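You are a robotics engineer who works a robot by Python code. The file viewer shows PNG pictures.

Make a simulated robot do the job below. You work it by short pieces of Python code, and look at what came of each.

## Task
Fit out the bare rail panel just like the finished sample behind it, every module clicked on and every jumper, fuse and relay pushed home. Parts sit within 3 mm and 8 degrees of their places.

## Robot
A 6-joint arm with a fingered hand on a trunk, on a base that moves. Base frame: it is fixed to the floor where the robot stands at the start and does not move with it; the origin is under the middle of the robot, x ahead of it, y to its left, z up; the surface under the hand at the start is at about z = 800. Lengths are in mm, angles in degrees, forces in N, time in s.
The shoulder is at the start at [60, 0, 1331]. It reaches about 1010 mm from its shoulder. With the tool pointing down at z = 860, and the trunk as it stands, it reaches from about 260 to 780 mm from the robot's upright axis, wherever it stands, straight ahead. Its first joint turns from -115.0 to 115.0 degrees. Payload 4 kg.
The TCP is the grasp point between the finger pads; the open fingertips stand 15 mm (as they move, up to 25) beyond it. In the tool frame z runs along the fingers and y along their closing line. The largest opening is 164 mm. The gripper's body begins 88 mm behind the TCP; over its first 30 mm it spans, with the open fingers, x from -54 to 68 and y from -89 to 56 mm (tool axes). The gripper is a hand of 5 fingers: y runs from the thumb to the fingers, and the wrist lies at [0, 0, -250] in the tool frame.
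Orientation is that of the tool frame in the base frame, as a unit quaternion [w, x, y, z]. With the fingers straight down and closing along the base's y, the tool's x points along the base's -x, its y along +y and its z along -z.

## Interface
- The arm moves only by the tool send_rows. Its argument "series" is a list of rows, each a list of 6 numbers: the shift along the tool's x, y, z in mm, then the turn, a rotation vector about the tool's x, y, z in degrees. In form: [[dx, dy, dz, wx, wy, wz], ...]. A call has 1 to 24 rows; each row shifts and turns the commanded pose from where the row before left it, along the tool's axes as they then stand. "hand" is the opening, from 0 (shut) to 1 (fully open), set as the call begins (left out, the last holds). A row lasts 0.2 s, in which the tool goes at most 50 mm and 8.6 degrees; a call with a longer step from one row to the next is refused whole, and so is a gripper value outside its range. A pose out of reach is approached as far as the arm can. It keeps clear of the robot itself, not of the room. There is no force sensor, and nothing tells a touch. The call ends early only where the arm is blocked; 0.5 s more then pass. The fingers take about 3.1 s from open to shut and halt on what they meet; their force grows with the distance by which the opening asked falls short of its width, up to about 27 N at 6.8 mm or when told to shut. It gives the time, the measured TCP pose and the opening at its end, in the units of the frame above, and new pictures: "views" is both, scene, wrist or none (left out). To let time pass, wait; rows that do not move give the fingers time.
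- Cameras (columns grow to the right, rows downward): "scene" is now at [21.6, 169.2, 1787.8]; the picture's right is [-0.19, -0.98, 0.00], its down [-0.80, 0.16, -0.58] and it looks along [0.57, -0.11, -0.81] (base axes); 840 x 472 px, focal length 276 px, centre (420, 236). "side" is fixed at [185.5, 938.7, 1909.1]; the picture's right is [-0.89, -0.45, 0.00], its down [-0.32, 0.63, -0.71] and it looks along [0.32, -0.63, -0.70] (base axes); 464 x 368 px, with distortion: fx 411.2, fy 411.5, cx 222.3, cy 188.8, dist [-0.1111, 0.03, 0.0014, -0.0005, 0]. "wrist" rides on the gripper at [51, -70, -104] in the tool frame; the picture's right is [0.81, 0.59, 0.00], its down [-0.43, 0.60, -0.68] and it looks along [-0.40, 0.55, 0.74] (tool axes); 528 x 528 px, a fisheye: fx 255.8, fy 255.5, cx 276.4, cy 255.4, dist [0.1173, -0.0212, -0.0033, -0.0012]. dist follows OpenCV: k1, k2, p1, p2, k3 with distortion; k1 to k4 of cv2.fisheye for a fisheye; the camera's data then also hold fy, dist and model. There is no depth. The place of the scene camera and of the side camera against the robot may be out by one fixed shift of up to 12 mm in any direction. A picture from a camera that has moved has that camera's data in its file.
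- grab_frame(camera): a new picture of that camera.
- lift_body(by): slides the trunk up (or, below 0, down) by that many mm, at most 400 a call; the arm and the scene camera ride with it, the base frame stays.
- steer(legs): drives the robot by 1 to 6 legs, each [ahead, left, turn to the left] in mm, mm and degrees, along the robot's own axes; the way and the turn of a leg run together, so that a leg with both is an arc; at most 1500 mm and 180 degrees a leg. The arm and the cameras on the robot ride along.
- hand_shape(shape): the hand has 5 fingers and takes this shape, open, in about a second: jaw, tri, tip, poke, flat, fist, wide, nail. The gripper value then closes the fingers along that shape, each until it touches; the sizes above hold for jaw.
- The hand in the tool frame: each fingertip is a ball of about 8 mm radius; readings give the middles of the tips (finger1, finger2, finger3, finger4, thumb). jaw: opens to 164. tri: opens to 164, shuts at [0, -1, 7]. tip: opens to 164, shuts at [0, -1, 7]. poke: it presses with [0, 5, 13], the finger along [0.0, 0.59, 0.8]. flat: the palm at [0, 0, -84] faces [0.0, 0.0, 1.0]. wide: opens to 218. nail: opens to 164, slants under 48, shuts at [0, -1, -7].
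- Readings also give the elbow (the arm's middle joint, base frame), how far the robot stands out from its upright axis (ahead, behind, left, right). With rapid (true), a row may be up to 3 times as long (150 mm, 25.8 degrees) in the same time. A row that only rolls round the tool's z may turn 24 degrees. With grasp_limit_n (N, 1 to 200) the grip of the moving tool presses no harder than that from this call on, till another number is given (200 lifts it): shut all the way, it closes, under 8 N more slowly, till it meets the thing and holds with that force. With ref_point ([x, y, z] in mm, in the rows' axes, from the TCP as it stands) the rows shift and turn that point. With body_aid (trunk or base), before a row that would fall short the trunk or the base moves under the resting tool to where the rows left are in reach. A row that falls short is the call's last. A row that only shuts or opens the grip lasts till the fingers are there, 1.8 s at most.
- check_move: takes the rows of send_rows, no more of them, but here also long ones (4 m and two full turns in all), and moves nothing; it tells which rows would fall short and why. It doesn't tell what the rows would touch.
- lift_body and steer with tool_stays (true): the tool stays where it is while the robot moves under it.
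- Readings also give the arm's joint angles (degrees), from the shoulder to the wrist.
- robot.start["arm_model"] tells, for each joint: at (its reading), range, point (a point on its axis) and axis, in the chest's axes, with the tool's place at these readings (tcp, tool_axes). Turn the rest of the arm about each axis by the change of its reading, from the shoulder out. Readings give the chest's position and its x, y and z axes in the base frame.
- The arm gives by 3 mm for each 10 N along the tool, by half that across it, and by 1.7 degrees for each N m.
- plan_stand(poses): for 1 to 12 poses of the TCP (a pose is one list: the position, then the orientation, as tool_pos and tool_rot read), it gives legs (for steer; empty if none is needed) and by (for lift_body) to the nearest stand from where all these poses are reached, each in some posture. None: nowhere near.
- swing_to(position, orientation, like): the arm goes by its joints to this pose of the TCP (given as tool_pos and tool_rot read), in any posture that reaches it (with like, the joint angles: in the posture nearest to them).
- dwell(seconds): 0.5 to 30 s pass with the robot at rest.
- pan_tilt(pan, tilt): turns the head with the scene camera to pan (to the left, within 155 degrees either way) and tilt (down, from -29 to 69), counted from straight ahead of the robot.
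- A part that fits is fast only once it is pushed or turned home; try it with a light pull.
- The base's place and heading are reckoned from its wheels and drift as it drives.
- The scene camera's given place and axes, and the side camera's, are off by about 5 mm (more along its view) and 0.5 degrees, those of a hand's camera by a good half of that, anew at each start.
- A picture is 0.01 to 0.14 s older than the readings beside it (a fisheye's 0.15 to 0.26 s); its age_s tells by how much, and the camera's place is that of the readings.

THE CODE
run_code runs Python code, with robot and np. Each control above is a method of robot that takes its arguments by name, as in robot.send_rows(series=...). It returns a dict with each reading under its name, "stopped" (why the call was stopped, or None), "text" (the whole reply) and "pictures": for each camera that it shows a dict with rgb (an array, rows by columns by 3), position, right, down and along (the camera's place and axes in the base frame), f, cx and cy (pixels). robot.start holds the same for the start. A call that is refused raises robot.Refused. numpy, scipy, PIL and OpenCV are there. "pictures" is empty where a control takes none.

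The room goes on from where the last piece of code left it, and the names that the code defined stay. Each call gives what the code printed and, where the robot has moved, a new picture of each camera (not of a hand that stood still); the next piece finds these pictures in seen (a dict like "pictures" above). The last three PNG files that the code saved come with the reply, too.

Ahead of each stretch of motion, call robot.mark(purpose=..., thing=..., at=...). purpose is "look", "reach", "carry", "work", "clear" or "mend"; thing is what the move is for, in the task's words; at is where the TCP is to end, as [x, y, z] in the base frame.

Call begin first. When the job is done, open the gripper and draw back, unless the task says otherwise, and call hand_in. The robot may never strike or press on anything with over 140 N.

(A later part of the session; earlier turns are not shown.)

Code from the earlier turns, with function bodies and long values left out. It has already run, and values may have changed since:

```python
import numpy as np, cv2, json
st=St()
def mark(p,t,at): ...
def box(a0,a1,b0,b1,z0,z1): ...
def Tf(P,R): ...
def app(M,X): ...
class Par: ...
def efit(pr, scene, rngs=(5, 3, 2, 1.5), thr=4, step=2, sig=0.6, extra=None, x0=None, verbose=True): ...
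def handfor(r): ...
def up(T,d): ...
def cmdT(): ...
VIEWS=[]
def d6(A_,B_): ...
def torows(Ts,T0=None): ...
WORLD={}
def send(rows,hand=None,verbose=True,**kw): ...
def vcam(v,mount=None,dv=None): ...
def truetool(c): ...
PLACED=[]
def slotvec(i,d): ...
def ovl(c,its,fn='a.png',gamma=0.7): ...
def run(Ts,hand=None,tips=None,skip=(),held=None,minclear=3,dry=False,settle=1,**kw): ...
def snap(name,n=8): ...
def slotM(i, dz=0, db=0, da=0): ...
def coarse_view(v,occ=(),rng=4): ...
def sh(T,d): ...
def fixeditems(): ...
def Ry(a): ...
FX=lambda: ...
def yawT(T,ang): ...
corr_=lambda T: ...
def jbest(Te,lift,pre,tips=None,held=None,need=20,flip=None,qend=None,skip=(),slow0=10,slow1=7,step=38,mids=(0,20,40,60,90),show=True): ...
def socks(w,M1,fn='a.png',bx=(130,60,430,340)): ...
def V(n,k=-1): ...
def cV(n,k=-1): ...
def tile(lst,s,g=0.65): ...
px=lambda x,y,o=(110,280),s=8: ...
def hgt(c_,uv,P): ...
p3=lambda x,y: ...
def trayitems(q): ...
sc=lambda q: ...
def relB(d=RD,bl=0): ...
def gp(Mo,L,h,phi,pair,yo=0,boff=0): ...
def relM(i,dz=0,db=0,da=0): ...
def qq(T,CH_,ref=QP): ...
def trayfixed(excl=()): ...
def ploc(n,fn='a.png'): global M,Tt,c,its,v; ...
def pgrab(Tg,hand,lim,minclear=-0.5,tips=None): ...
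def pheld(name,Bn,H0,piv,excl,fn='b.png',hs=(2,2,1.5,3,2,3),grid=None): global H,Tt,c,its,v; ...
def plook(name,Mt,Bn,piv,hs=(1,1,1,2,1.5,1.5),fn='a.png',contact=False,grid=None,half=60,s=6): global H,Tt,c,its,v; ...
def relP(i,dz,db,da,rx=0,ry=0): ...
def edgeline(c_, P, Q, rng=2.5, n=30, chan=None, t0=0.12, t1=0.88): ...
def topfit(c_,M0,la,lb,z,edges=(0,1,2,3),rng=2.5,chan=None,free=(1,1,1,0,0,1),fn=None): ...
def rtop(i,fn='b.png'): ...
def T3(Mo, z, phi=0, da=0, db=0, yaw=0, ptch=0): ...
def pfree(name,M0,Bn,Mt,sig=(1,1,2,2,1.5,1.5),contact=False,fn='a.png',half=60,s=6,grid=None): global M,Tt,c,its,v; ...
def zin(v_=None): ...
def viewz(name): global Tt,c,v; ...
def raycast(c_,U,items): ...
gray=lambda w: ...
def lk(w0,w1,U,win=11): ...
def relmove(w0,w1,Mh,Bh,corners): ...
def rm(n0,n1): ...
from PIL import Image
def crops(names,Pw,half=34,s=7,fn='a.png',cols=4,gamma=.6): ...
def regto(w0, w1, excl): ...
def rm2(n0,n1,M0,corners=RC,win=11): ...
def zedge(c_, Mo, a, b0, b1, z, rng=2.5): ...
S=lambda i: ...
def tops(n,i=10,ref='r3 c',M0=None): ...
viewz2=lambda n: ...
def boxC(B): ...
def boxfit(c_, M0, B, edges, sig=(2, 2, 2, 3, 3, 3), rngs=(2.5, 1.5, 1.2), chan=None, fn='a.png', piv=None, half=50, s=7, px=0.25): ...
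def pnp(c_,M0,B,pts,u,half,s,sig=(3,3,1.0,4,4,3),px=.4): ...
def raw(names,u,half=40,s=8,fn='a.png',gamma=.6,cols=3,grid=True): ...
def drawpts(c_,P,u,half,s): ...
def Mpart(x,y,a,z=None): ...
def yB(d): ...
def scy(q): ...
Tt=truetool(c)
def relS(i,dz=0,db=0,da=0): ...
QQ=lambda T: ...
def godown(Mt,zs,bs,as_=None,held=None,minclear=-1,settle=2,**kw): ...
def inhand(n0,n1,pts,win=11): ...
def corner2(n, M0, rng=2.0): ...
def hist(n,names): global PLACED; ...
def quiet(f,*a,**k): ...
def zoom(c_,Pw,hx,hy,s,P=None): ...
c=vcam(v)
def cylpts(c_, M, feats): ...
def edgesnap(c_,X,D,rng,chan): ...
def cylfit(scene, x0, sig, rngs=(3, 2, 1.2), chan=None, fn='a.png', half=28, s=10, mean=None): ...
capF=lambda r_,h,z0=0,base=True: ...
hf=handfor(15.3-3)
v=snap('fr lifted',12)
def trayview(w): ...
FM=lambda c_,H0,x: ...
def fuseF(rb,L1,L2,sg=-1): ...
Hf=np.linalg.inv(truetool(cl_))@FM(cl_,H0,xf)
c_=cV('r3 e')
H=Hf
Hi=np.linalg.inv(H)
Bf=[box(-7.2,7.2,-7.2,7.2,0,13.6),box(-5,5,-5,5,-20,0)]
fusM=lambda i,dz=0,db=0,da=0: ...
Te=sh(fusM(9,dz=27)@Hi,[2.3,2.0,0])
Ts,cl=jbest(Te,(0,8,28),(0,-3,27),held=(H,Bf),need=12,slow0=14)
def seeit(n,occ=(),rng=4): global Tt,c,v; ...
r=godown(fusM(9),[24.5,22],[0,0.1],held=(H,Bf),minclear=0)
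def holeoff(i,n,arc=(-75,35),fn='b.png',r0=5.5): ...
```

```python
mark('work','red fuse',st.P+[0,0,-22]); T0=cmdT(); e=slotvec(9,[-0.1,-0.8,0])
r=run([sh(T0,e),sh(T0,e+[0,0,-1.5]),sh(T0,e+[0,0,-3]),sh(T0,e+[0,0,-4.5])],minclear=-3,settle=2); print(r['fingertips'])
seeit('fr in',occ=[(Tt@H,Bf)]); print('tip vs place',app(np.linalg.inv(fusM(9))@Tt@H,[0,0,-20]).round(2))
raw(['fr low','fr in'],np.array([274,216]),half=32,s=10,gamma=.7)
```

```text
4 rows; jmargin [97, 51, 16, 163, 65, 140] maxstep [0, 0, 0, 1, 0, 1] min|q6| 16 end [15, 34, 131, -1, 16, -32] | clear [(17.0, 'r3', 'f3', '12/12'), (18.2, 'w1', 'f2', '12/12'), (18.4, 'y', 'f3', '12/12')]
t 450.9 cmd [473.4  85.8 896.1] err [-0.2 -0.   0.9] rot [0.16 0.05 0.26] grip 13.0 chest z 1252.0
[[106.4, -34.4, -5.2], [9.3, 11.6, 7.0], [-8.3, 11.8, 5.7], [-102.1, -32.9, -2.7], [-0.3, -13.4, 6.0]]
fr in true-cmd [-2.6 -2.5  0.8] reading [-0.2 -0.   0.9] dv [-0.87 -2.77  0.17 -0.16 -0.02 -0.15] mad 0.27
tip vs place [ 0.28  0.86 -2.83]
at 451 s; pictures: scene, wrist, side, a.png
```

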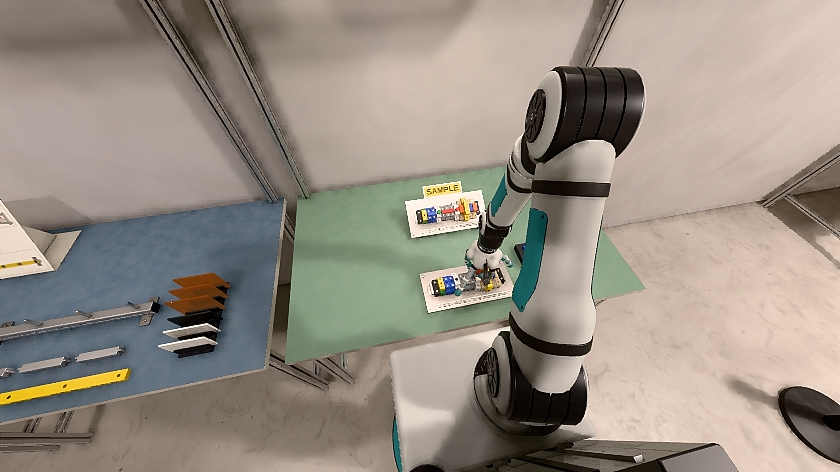

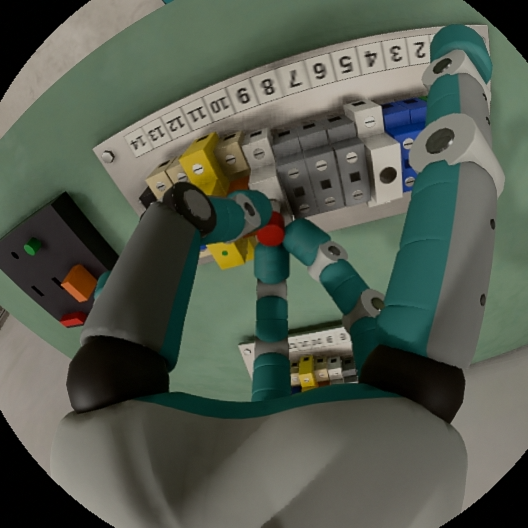

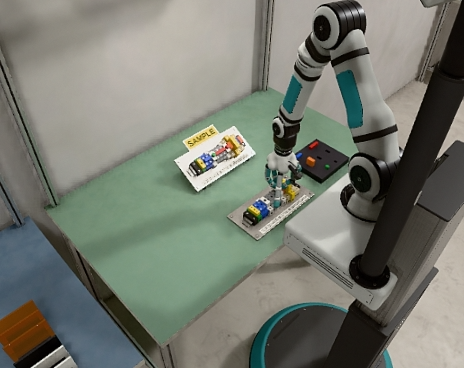

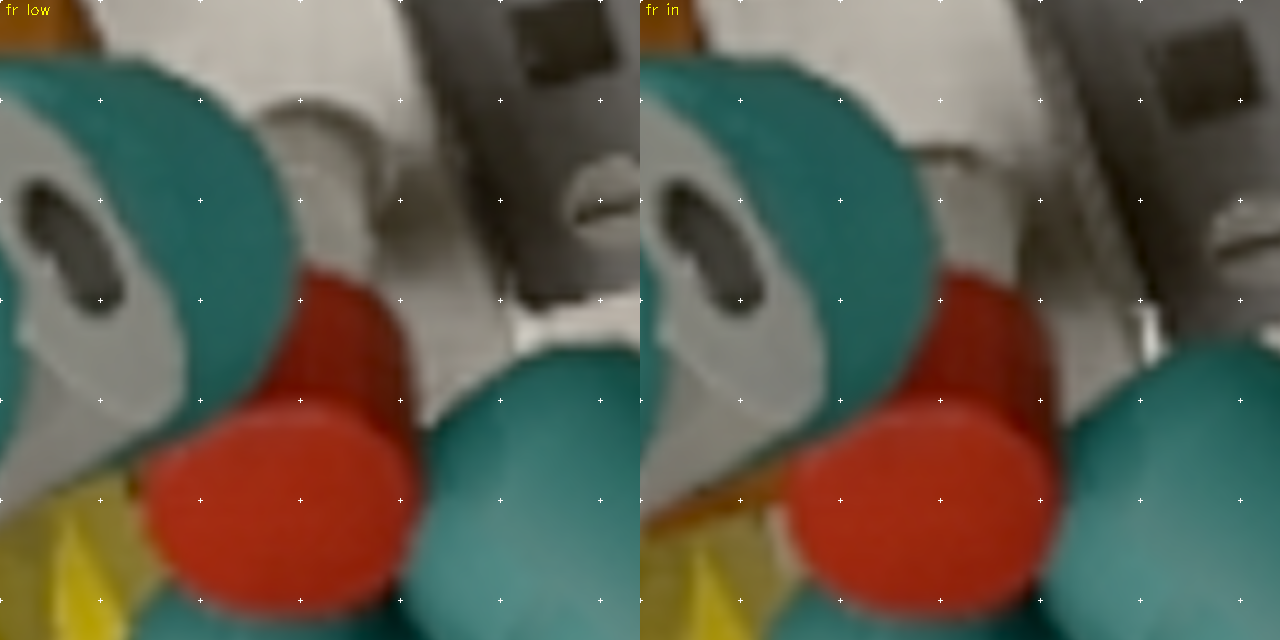

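```python
T0=cmdT(); e=slotvec(9,[-0.4,-0.5,0])
r=run([sh(T0,e+[0,0,z]) for z in(-3,-7,-10.5,-13)],minclear=-3,settle=2)
seeit('fr 4',occ=[(Tt@H,Bf)]); print('cap vs place',d6(fusM(9),Tt@H).round(2))
T0=cmdT(); r=run([up(T0,-2.5)],minclear=-3,settle=2); print(r['fingertips'])
seeit('fr 1.5',occ=[(Tt@H,Bf)]); print('cap vs place',d6(fusM(9),Tt@H).round(2))
raw(['fr in','fr 4','fr 1.5'],np.array([274,222]),half=32,s=10,gamma=.7)
def capin(n,H_=None):
    c_=cV(n); H_=H if H_ is None else H_; x=cylfit(lambda x:[(c_,FM(c_,H_,np.r_[x,0,0]),[('c',7.17,13.64,-265,15)])],[0,0,0],[2,2,2],fn=None); return x
for n in('fr in','fr 4','fr 1.5'): capin(n)
```

```text
4 rows; jmargin [97, 52, 16, 163, 66, 140] maxstep [0, 1, 1, 1, 1, 1] min|q6| 14 end [15, 36, 130, -1, 14, -32] | clear [(5.7, 'r3', 'f3', '12/12'), (5.8, 'w1', 'f2', '12/12'), (12.2, 'g3', 'f2', '12/12')]
t 452.2 cmd [473.8  86.3 883.1] err [-0.2 -0.5  0.7] rot [0.11 0.2  0.26] grip 13.0 chest z 1252.0
fr 4 true-cmd [-2.7 -2.3  0.4] reading [-0.2 -0.5  0.7] dv [-1.03 -2.71  0.24 -0.17 -0.1  -0.09] mad 0.30
cap vs place [ 0.03  0.25  3.79 -0.26 -0.   -0.1 ]
1 rows; jmargin [97, 54, 17, 163, 67, 140] maxstep [0, 1, 1, 1, 1, 1] min|q6| 14 end [15, 36, 130, -1, 14, -32] | clear [(3.4, 'w1', 'th', '3/3'), (3.9, 'r3', 'f3', '3/3'), (9.7, 'g3', 'f2', '3/3')]
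t 452.9 cmd [473.8  86.3 880.6] err [ 0.2  0.8 -0.2] rot [0.11 0.2  0.26] grip 13.0 chest z 1252.0
[[106.4, -34.4, -5.2], [9.3, 11.6, 7.0], [-8.3, 11.8, 5.7], [-102.1, -32.9, -2.7], [-0.3, -13.4, 6.0]]
fr 1.5 true-cmd [-2.9 -1.4  0.4] reading [ 0.2  0.8 -0.2] dv [-1.02 -2.34 -0.71 -0.18 -0.17 -0.04] mad 0.32
cap vs place [ 0.27 -0.58  1.29 -0.23  0.07 -0.14]
fit [ 0.34 -0.13  0.52] res px 0.13
fit [ 0.2  -0.07  0.3 ] res px 0.12
fit [ 0.42 -0.1   0.57] res px 0.11
at 453 s; pictures: scene, wrist, side, a.png
```

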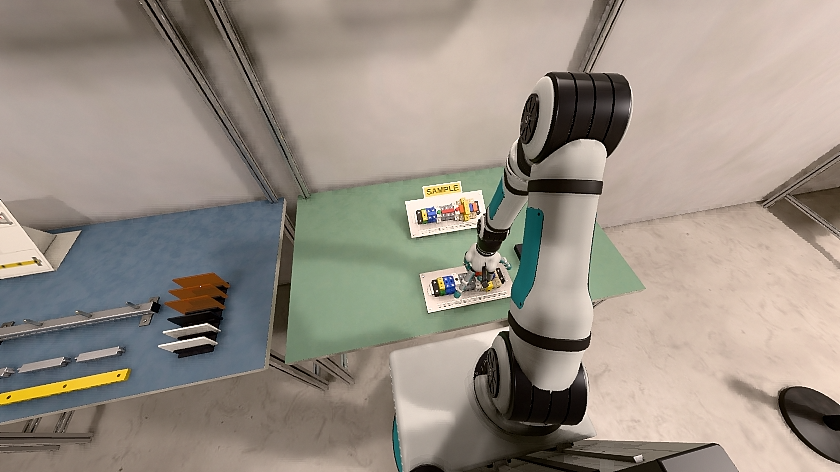

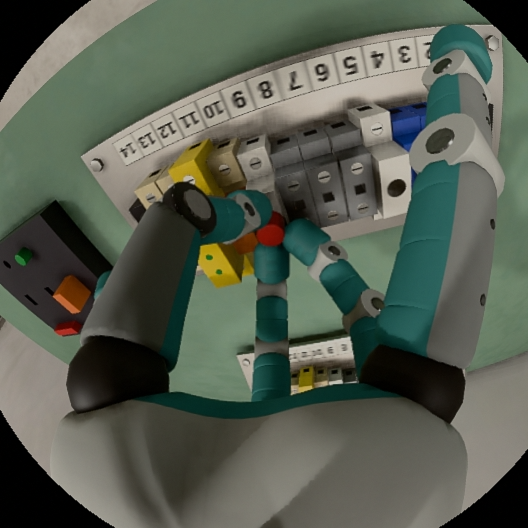

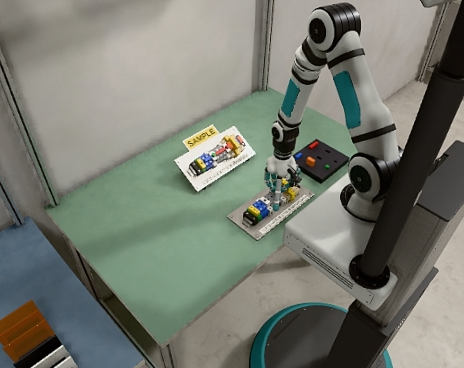

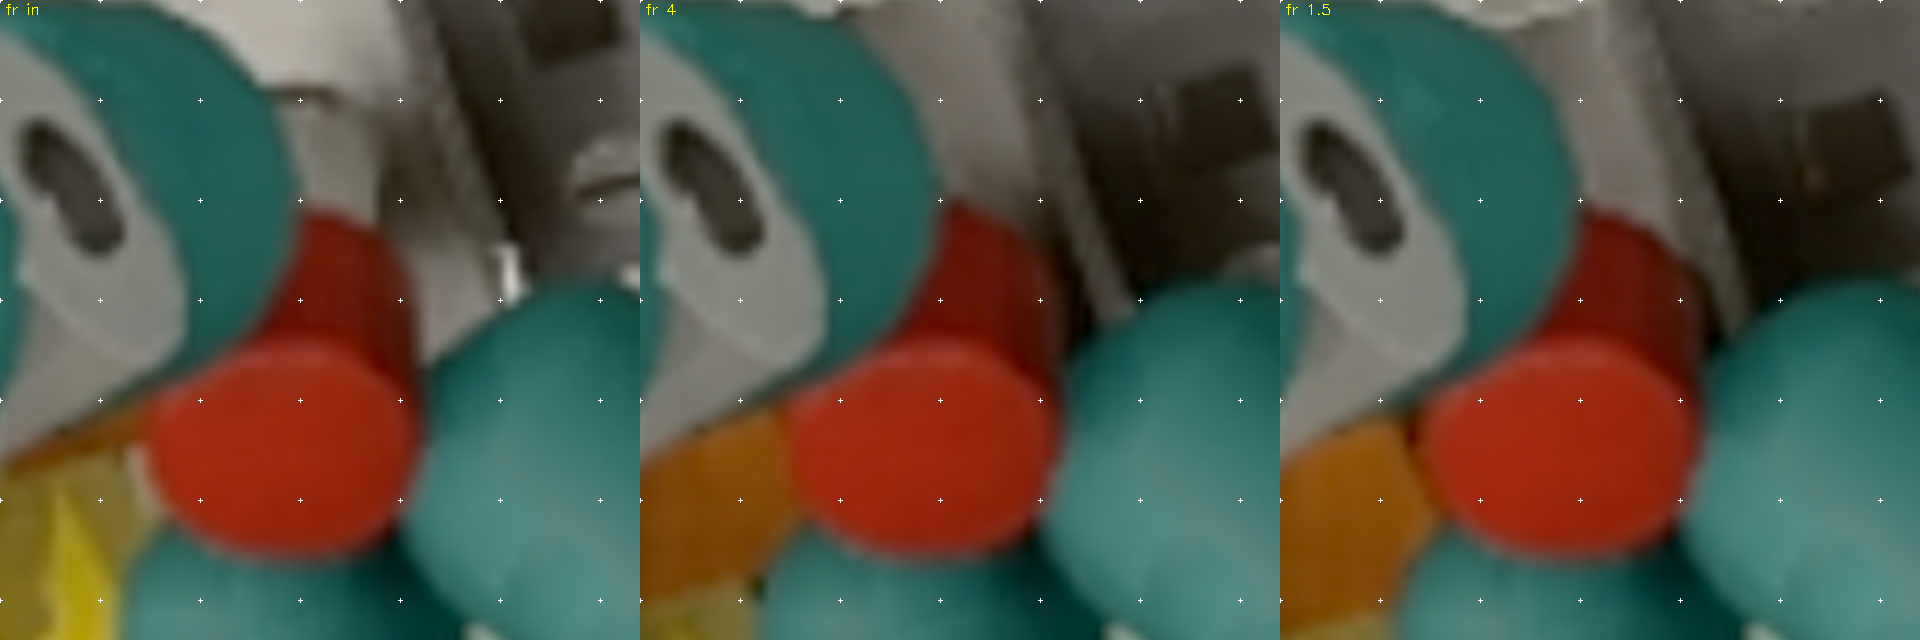

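```python
T0=cmdT(); e=slotvec(9,[-0.2,0.5,0]); hf2=handfor(15.3-5.5)
r=run([T0,T0,sh(T0,e+[0,0,-1.8])],hand=hf2,grasp_limit_n=18,minclear=-4,settle=2); print(r['fingertips'])
seeit('fr seat',occ=[(Tt@H,Bf)]); print('cap vs place',d6(fusM(9),Tt@H).round(2)); capin('fr seat')
T0=cmdT(); r=run([up(T0,-1.8),up(T0,-3.6)],minclear=-6,settle=2); print(r['fingertips'])
seeit('fr home',occ=[(Tt@H,Bf)]); print('cap vs place',d6(fusM(9),Tt@H).round(2)); capin('fr home')
raw(['fr 1.5','fr seat','fr home'],np.array([274,222]),half=32,s=10,gamma=.7)
```

```text
3 rows; jmargin [97, 54, 17, 163, 67, 140] maxstep [0, 0, 0, 1, 0, 1] min|q6| 14 end [15, 37, 130, -1, 14, -32] | clear [(1.6, 'w1', 'th', '9/9'), (2.4, 'r3', 'f3', '9/9'), (7.9, 'g3', 'f2', '9/9')]
t 454.3 cmd [474.   85.8 878.8] err [-0.8 -0.6  0. ] rot [0.11 0.2  0.26] grip 12.9 chest z 1252.0
[[95.4, -31.0, 3.6], [8.5, 9.5, 5.6], [-7.8, 11.5, 5.8], [-89.0, -28.9, 5.5], [-0.3, -13.4, 6.0]]
fr seat true-cmd [-2.6 -2.2  0.9] reading [-0.8 -0.6  0. ] dv [-0.65 -2.45  0.08 -0.23 -0.01 -0.09] mad 0.30
cap vs place [-0.24  0.72  0.02 -0.3   0.08 -0.11]
fit [0.17 0.4  0.17] res px 0.36
2 rows; jmargin [97, 55, 17, 163, 67, 140] maxstep [0, 1, 0, 1, 0, 1] min|q6| 13 end [15, 37, 130, -1, 13, -32] | clear [(-2.0, 'w1', 'f3', '6/6'), (0.8, 'r3', 'f3', '6/6'), (5.7, 'g3', 'f2', '6/6')]
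t 455.2 cmd [474.   85.8 875.2] err [1.  0.3 2.8] rot [0.16 0.05 0.26] grip 13.0 chest z 1252.1
[[95.4, -31.0, 3.6], [8.5, 9.5, 5.4], [-6.8, 11.1, 5.1], [-89.0, -28.9, 5.5], [1.0, -12.3, 5.8]]
fr home true-cmd [-2.4 -2.4  3.7] reading [1.  0.3 2.8] dv [-1.32 -3.36 -0.32 -0.21 -0.1  -0.08] mad 0.27
cap vs place [-0.46  0.89 -0.78 -0.31  0.16 -0.1 ]
fit [0.03 0.53 0.18] res px 0.41
at 455 s; pictures: scene, wrist, side, a.png
```

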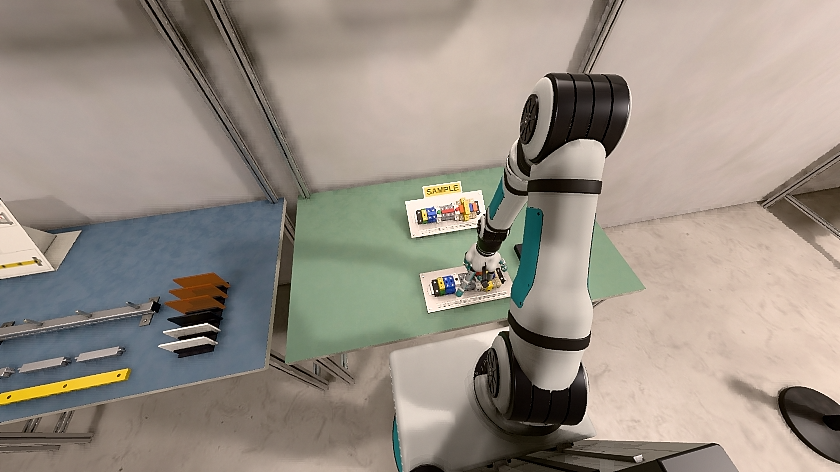

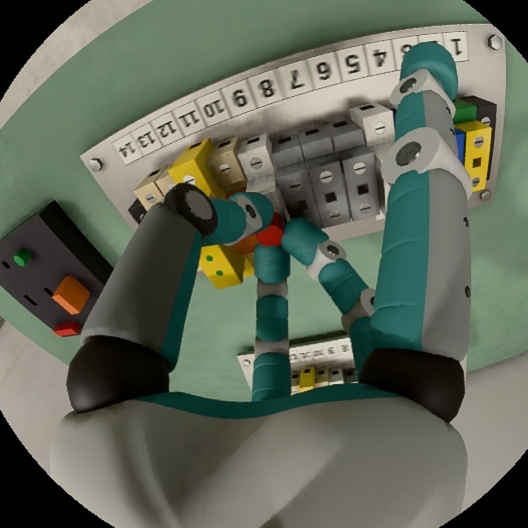

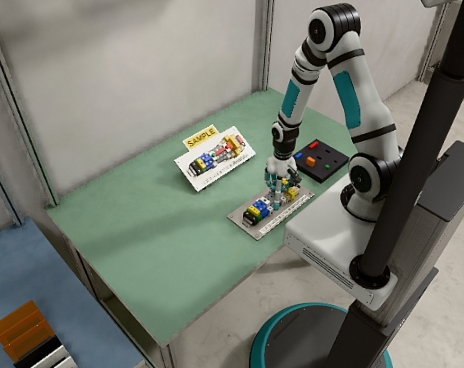

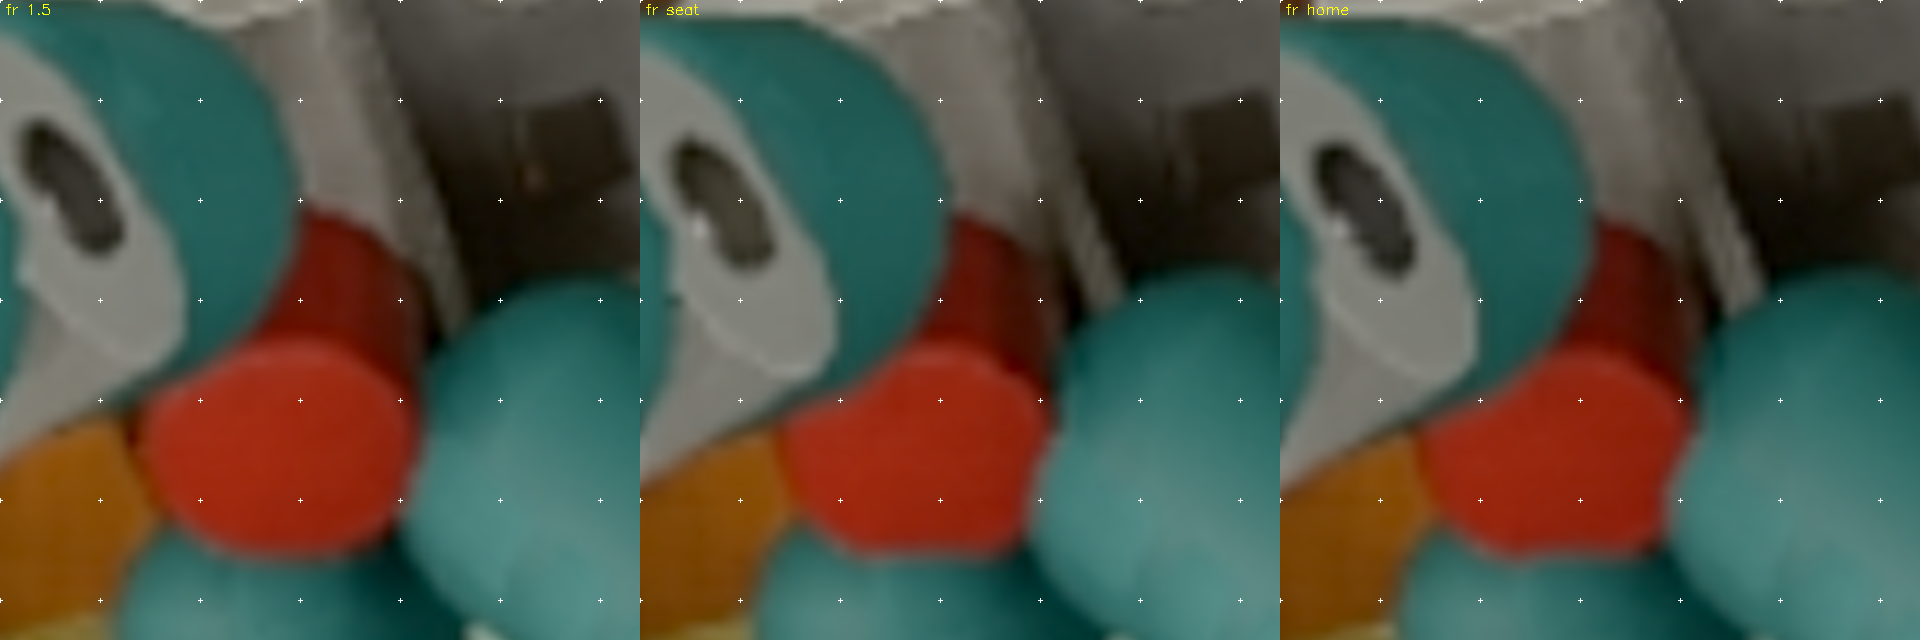

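```python
T0=cmdT(); ho=handfor(15.3+2.5)
r=send(torows([up(T0,2.5)]),hand=ho,verbose=False); r=send([[0]*6],hand=ho,verbose=False); print(r['fingertips'])
seeit('fr free',occ=[(Tt@H,Bf)])
T0=sh(cmdT(),[-0.2,0.4,1.3]); r=send(torows([T0])+[[0]*6]*3,hand=hf,grasp_limit_n=1,verbose=False); print(r['fingertips'])
seeit('fr pinch',occ=[(Tt@H,Bf)])
r=run([up(T0,1),up(T0,2),up(T0,3)],minclear=-5,settle=2); print(r['fingertips'])
seeit('fr pull',occ=[(Tt@H,Bf)]); raw(['fr free','fr pinch','fr pull'],np.array([274,222]),half=32,s=10,gamma=.7)
def capat(n,i,z0=0,arc=(-265,15)):
    c_=cV(n); return cylfit(lambda x:[(c_,fusM(i,dz=x[2],da=x[0],db=x[1]),[('c',7.17,13.64,*arc)])],[0,0,z0],[2,2,4],fn=None)
for n in('fr free','fr pinch','fr pull'): capat(n,9,1)
```

```text
[[98.6, -32.1, 0.3], [11.2, 14.2, 5.9], [-9.9, 14.0, 4.8], [-93.4, -30.1, 4.8], [0.2, -16.6, 5.7]]
fr free true-cmd [-2.4 -1.6  0.9] reading [ 0.7 -0.1  0.9] dv [-0.33 -2.69  0.11 -0.2  -0.38  0.  ] mad 0.33
[[108.5, -35.6, -7.2], [10.2, 13.7, 6.4], [-9.4, 13.5, 5.8], [-107.8, -34.8, -7.6], [0.2, -17.4, 5.2]]
fr pinch true-cmd [-2.5 -1.4  0.5] reading [ 0.  -0.3  0.1] dv [-0.13 -2.67 -0.29 -0.14 -0.32 -0.05] mad 0.30
3 rows; jmargin [97, 54, 17, 163, 67, 140] maxstep [0, 0, 0, 1, 0, 1] min|q6| 14 end [15, 36, 130, -1, 14, -32] | clear [(2.1, 'w1', 'f3', '1/9'), (2.6, 'r3', 'f3', '1/9'), (9.1, 'g3', 'f2', '1/9')]
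t 461.8 cmd [473.8  86.2 882. ] err [ 0.4 -1.5 -0.3] rot [0.11 0.2  0.26] grip 12.8 chest z 1252.0
[[110.1, -36.6, -8.1], [7.6, 10.7, 6.2], [-9.1, 10.8, 7.4], [-110.5, -36.4, -9.5], [-0.1, -15.1, 6.5]]
fr pull true-cmd [-1.9 -1.6  0.8] reading [ 0.4 -1.5 -0.3] dv [-0.42 -2.22 -0.21 -0.06 -0.28 -0.04] mad 0.29
fit [ 0.76 -0.14  1.61] res px 0.09
fit [ 1.29 -1.    2.27] res px 0.12
fit [ 1.78 -0.87  2.9 ] res px 0.23
at 462 s; pictures: scene, wrist, side, a.png
```

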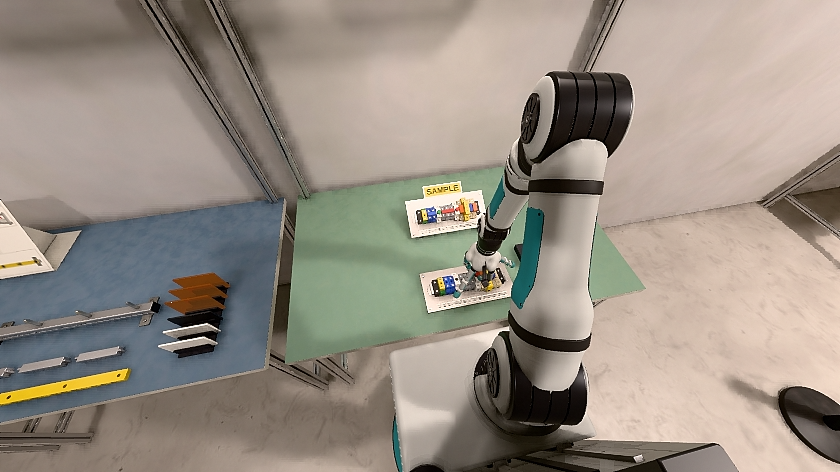

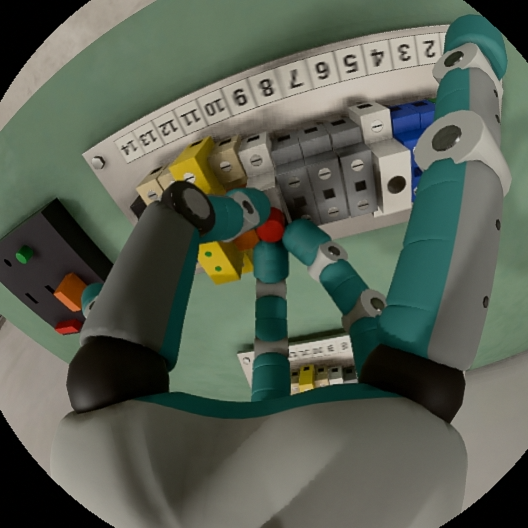

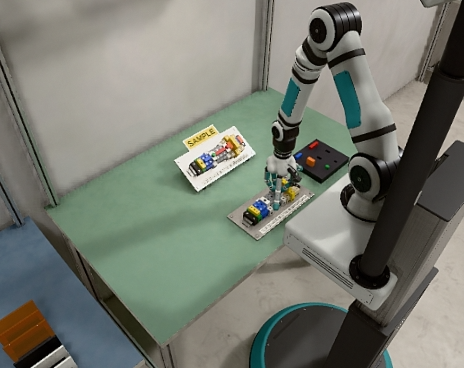

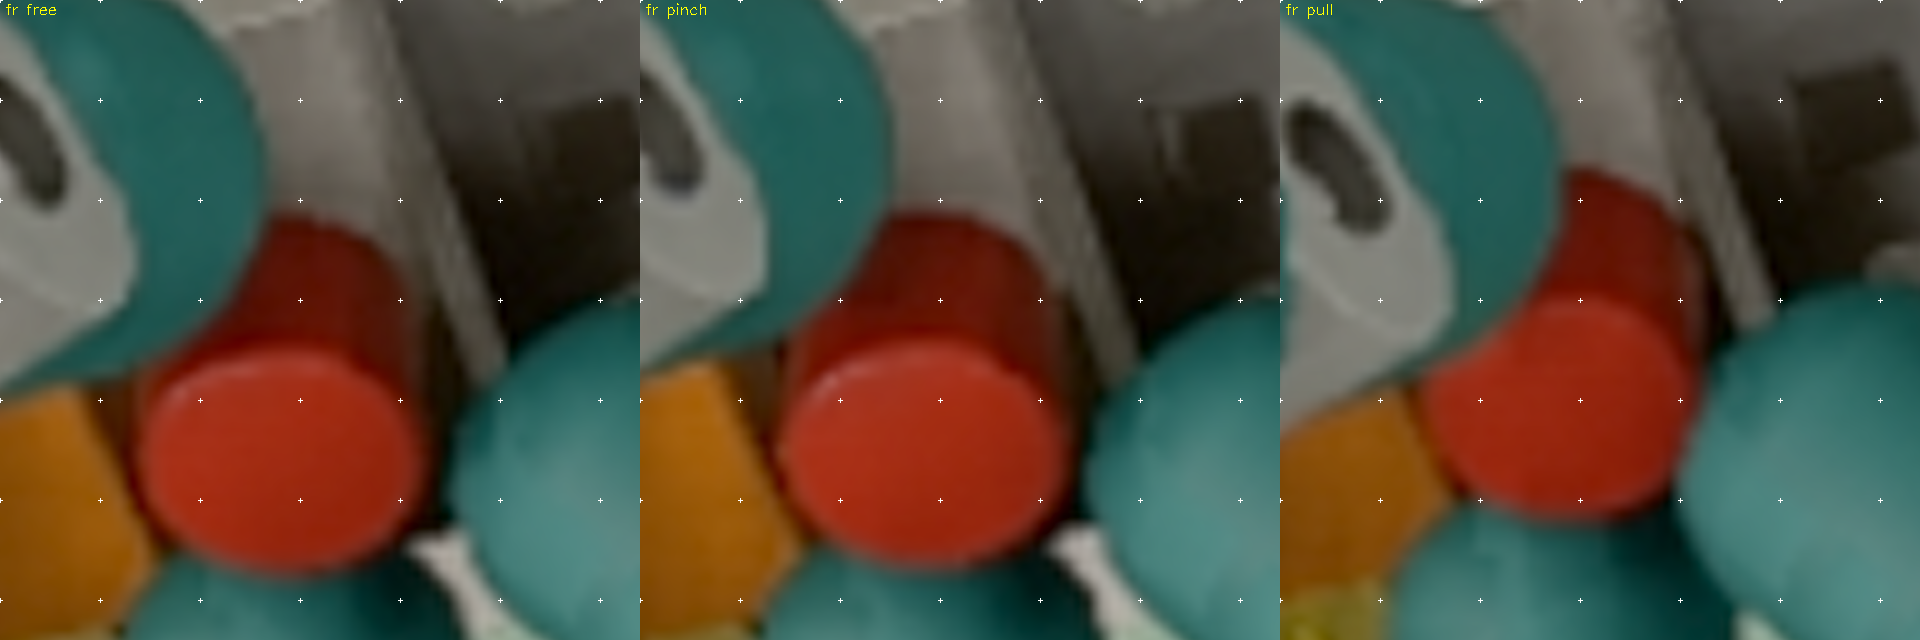

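```python
T0=cmdT(); r=run([up(T0,-1.6),up(T0,-3.2)],minclear=-5,settle=2); print(r['fingertips'])
seeit('fr pinch 2',occ=[(Tt@H,Bf)]); T0=cmdT()
r=run([up(T0,1),up(T0,2),up(T0,3.2)],minclear=-5,settle=2); print(r['fingertips'])
seeit('fr pull 2',occ=[(Tt@H,Bf)]); raw(['fr pull','fr pinch 2','fr pull 2'],np.array([274,222]),half=32,s=10,gamma=.7)
for n in('fr pinch 2','fr pull 2'): capat(n,9,1)
```

```text
2 rows; jmargin [97, 54, 17, 163, 67, 140] maxstep [0, 1, 0, 1, 0, 1] min|q6| 14 end [15, 37, 130, -1, 14, -32] | clear [(-0.0, 'w1', 'f3', '6/6'), (1.9, 'r3', 'f3', '6/6'), (8.7, 'g3', 'f2', '6/6')]
t 462.7 cmd [473.8  86.2 878.8] err [-0.1  0.4  0.6] rot [0.16 0.05 0.26] grip 13.9 chest z 1252.0
[[108.1, -35.5, -6.9], [7.6, 10.7, 6.2], [-8.4, 11.6, 6.4], [-110.4, -34.5, -7.6], [-0.1, -14.1, 6.3]]
fr pinch 2 true-cmd [-2.3 -1.5  1.6] reading [-0.1  0.4  0.6] dv [-0.93 -2.42 -0.69 -0.06 -0.36 -0.06] mad 0.29
3 rows; jmargin [97, 54, 17, 163, 67, 140] maxstep [0, 0, 0, 1, 0, 1] min|q6| 14 end [15, 36, 130, -1, 14, -32] | clear [(1.3, 'w1', 'f3', '1/9'), (2.5, 'r3', 'f3', '1/9'), (9.1, 'g3', 'f2', '1/9')]
t 463.8 cmd [473.8  86.2 882. ] err [-0.   0.3  0.1] rot [0.11 0.2  0.26] grip 13.9 chest z 1252.0
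[[108.1, -35.5, -6.9], [8.8, 10.9, 7.0], [-8.4, 11.6, 6.4], [-110.4, -34.5, -7.6], [-0.2, -15.5, 5.6]]
fr pull 2 true-cmd [-3.  -1.4  0.3] reading [-0.   0.3  0.1] dv [-0.39 -3.   -0.35 -0.08 -0.3  -0.07] mad 0.31
fit [ 2.19 -0.75  2.74] res px 0.20
fit [ 2.73 -0.75  4.38] res px 0.13
at 464 s; pictures: scene, wrist, side, a.png
```

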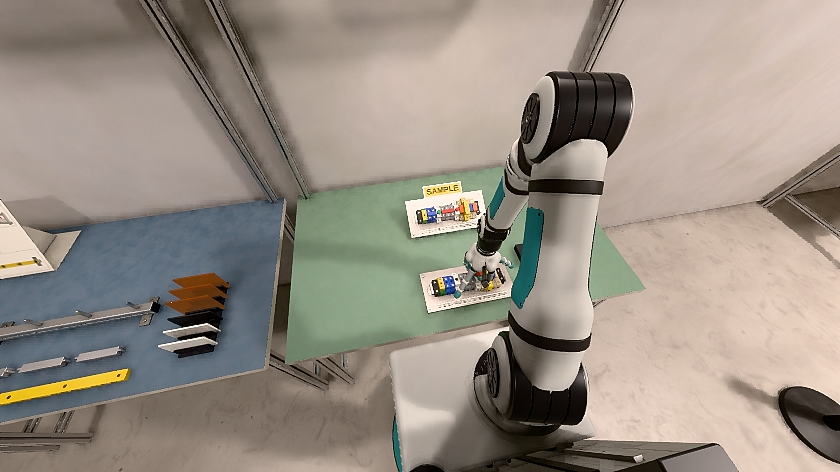

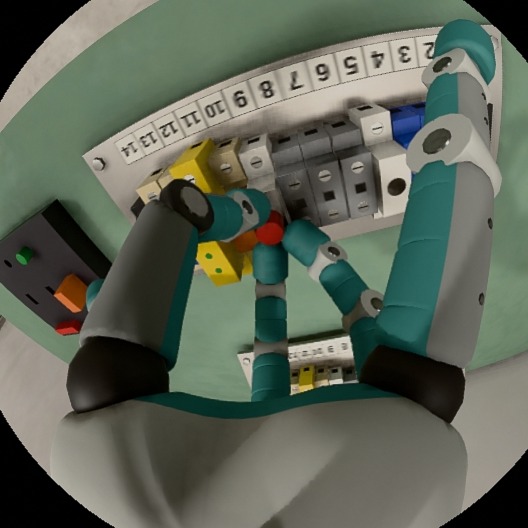

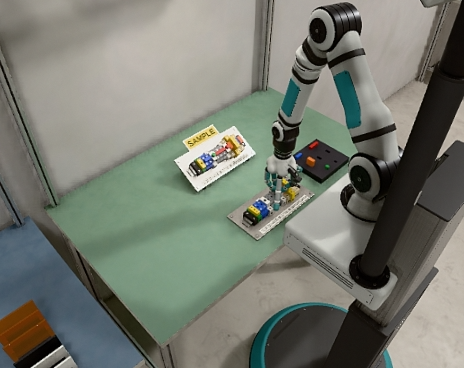

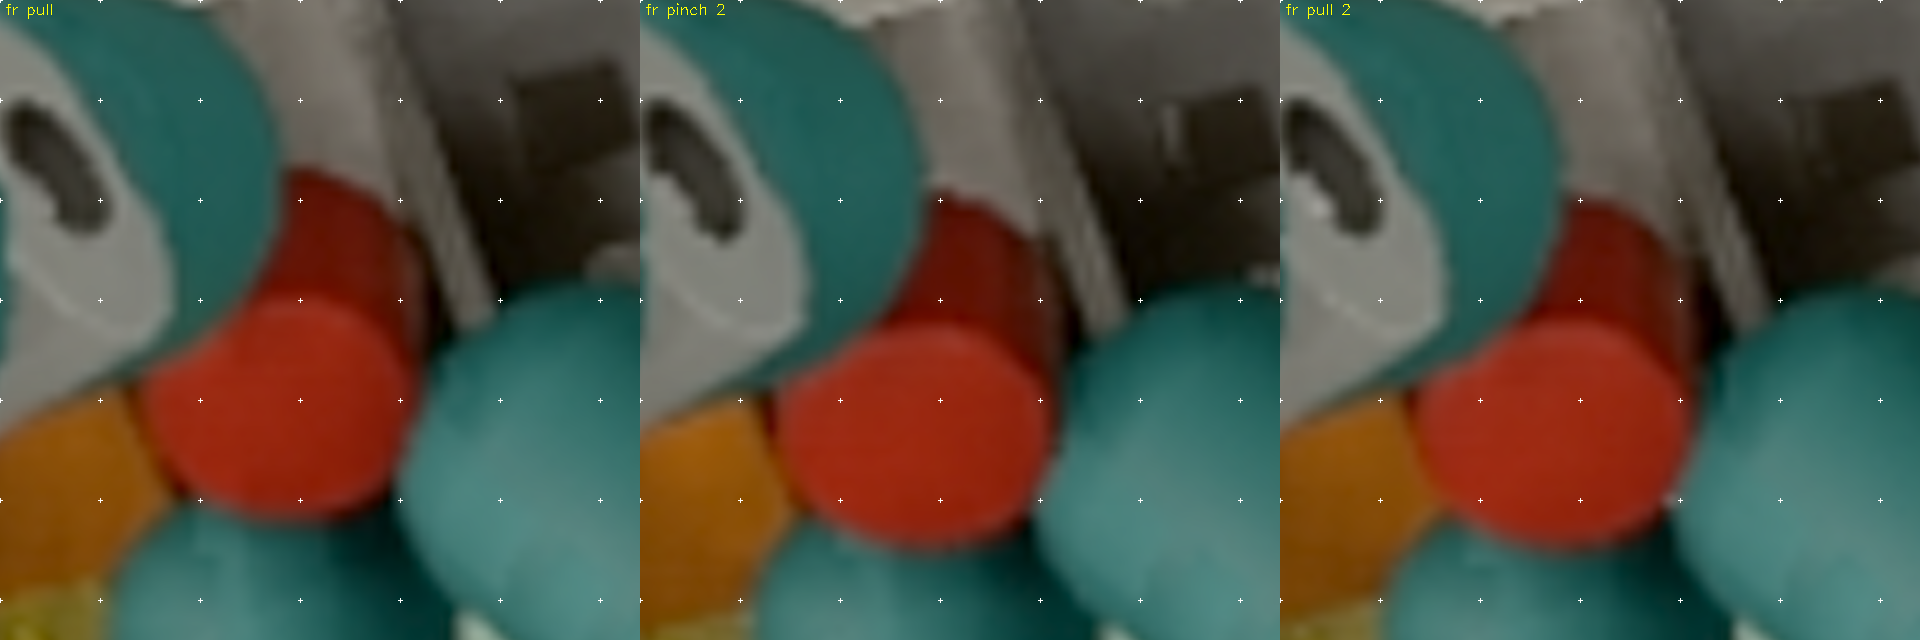

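```python
T0=cmdT(); mark('work','red fuse',st.P+[0,0,2])
r=send(torows([T0,sh(T0,[.3,0,3]),sh(T0,[.3,0,11]),sh(T0,[.3,0,21]),sh(T0,[.3,0,28]),sh(T0,[.3,0,23]),sh(T0,[.3,0,20])])+[[0]*6]*2,hand=hf,grasp_limit_n=4); print(r['fingertips'])
seeit('fr low 2',occ=[(Tt@H,Bf)])
def fusefit(n,H0,fn='b.png',tipw=True,sig=(1.5,1.5,1,3,3),chan=None):
    c_=cV(n); F_=fuseF(4.95,13.68,19.9); F_=F_[:3]+[F_[5]] if tipw is True else F_ if tipw=='all' else F_[:3]
    x=cylfit(lambda x:[(c_,FM(c_,H0,x),F_)],np.zeros(5),sig,half=32,s=12,rngs=(2.5,1.5,1.2),fn=fn,chan=chan); return np.linalg.inv(truetool(c_))@FM(c_,H0,x)
raw(['fr low','fr low 2'],np.array([274,216]),half=32,s=10,gamma=.7)
H2=fusefit('fr low 2',H,tipw=False); print('tip vs place',app(np.linalg.inv(fusM(9))@Tt@H2,[0,0,-20]).round(2),d6(fusM(9),Tt@H2).round(2))
```

```text
t 465.7 cmd [474.1  86.2 902. ] err [-1.1 -0.8  0.2] rot [0.11 0.2  0.26] grip 13.8 chest z 1252.0
[[98.2, -31.5, 1.0], [8.4, 10.5, 6.4], [-8.6, 10.7, 6.1], [-98.3, -32.1, -0.8], [0.0, -14.0, 6.4]]
fr low 2 true-cmd [-3.2 -1.7  0.8] reading [-1.1 -0.8  0.2] dv [ 0.41 -2.57 -0.38 -0.11 -0.29 -0.09] mad 0.28
fit [ 0.85  0.28 -0.55  0.4   2.62] res px 0.16
tip vs place [-0.43  0.38  2.58] [ 0.49  0.26 22.56  0.33  2.63 -0.12]
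at 466 s; pictures: scene, wrist, side, a.png, b.png
```

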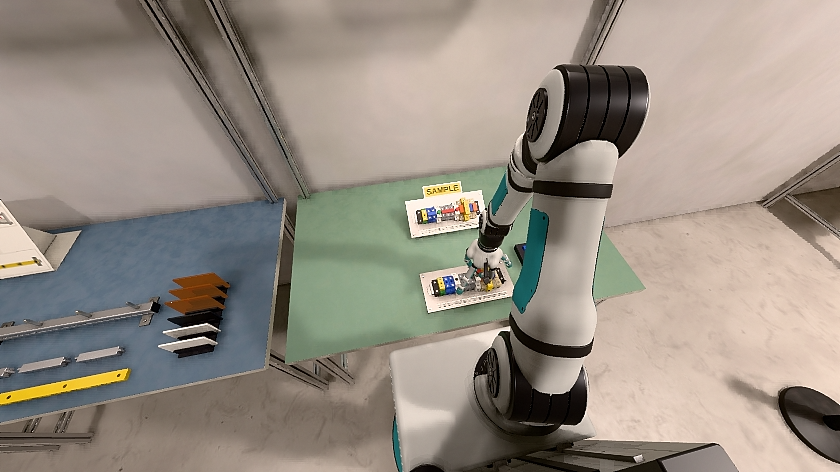

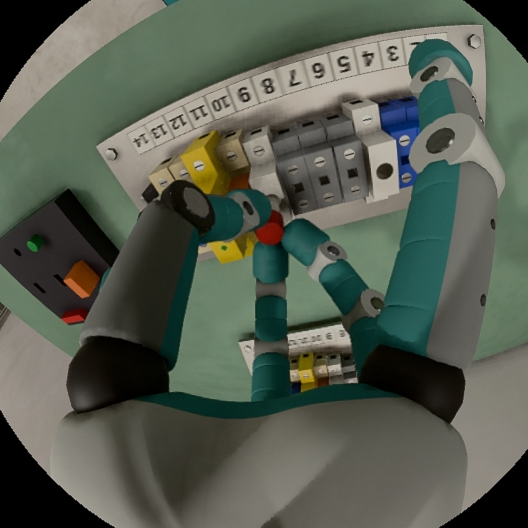

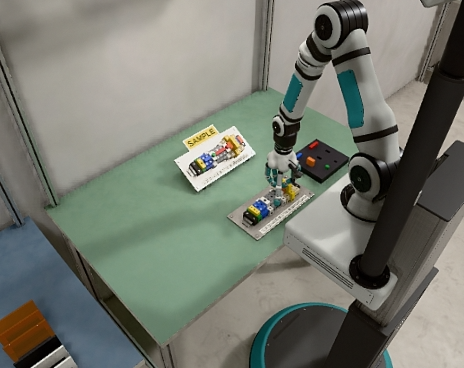

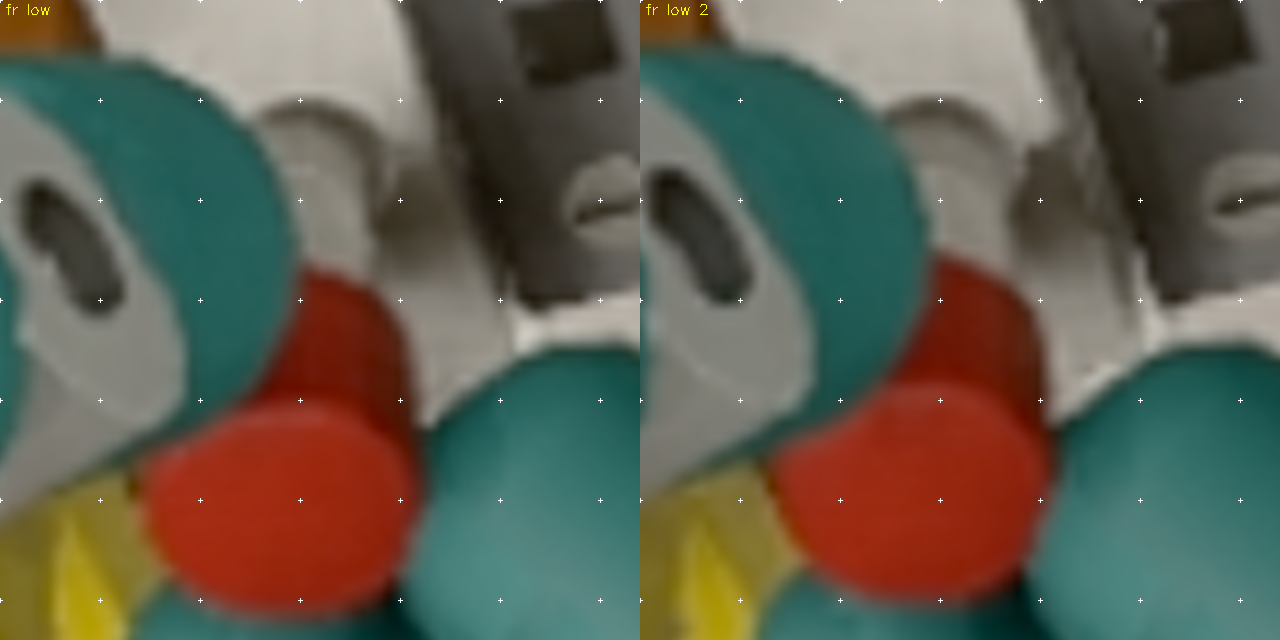

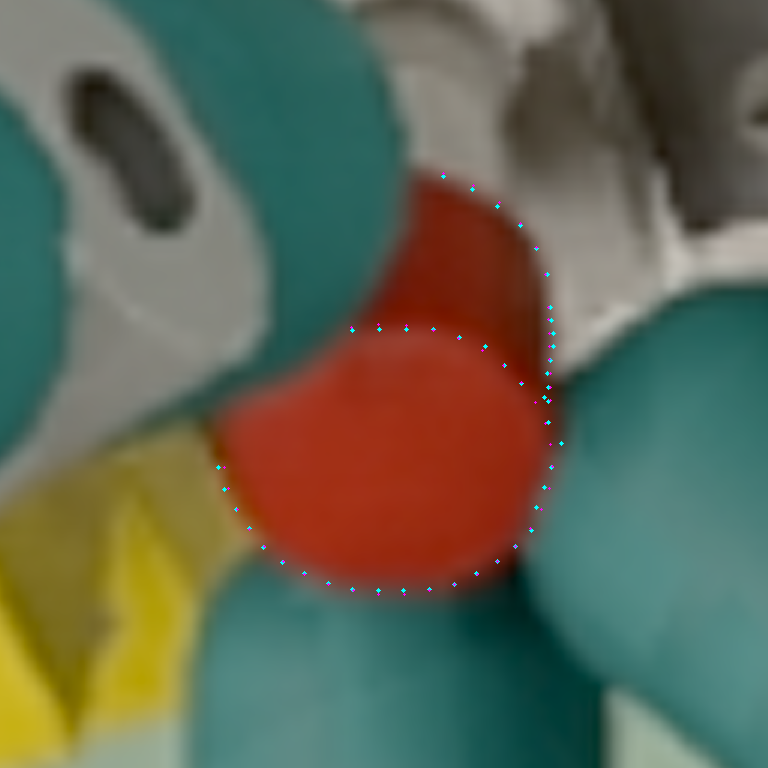

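```python
import inspect
print(st.P, st.r['grip_width'], st.r['fingertips'], st.r['joint angles'])
print([v_['name'] for v_ in VIEWS[-14:]])
print(list(WORLD.keys())); print([p[0] for p in PLACED])
print(np.round(d6(fusM(9),Tt@H2),2)); print(np.round(H2,3)); print(np.round(H,3))
Image.fromarray(np.asarray(robot.grab_frame(camera='wrist')['pictures']['wrist']['rgb'])).resize((1056,1056),Image.BICUBIC).save('a.png')
Image.fromarray(np.asarray(robot.grab_frame(camera='scene')['pictures']['scene']['rgb'])).resize((1680,944),Image.BICUBIC).save('b.png')
Image.fromarray(np.asarray(robot.grab_frame(camera='side')['pictures']['side']['rgb'])).resize((1392,1104),Image.BICUBIC).save('c.png')
```

```text
[474.10414195  86.21460097 901.97726102] 13.8 [[98.2, -31.5, 1.0], [8.4, 10.5, 6.4], [-8.6, 10.7, 6.1], [-98.3, -32.1, -0.8], [0.0, -14.0, 6.4]] [15.1, 32.3, 0.0, 131.5, 0.0, 16.8, -32.9]
['fr lifted', 'fr over', 'fr low', 'fr in', 'fr 4', 'fr 1.5', 'fr seat', 'fr home', 'fr free', 'fr pinch', 'fr pull', 'fr pinch 2', 'fr pull 2', 'fr low 2']
['table', 'wall', 'panel', 'sample', 'tray', 'k1', 'pe', 'stand', 'b1', 'b2', 'w2', 'g2', 'g1', 'g3', 'w1', 's2', 'k2', 's3', 's1', 'r1', 'jb', 'jr', 'fg', 'r3', 'y', 'r2']
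['k1', 'pe', 'b1', 'b2', 'w2', 'g2', 'g1', 'g3', 'w1', 'k2', 's2', 's3', 's1', 'r3', 'y', 'r2']
[ 0.49  0.26 22.56  0.33  2.63 -0.12]
[[ 3.0900e-01 -9.5100e-01  2.0000e-02 -9.0200e-01]
 [-9.5000e-01 -3.0900e-01 -5.0000e-02  9.2000e-01]
 [ 5.4000e-02 -3.0000e-03 -9.9900e-01  1.6953e+01]
 [ 0.0000e+00  0.0000e+00  0.0000e+00  1.0000e+00]]
[[ 3.0900e-01 -9.5100e-01 -1.0000e-03 -6.1300e-01]
 [-9.5100e-01 -3.0900e-01 -9.0000e-03  1.2510e+00]
 [ 8.0000e-03  4.0000e-03 -1.0000e+00  1.6418e+01]
 [ 0.0000e+00  0.0000e+00  0.0000e+00  1.0000e+00]]
at 466 s; pictures: a.png, b.png, c.png
```

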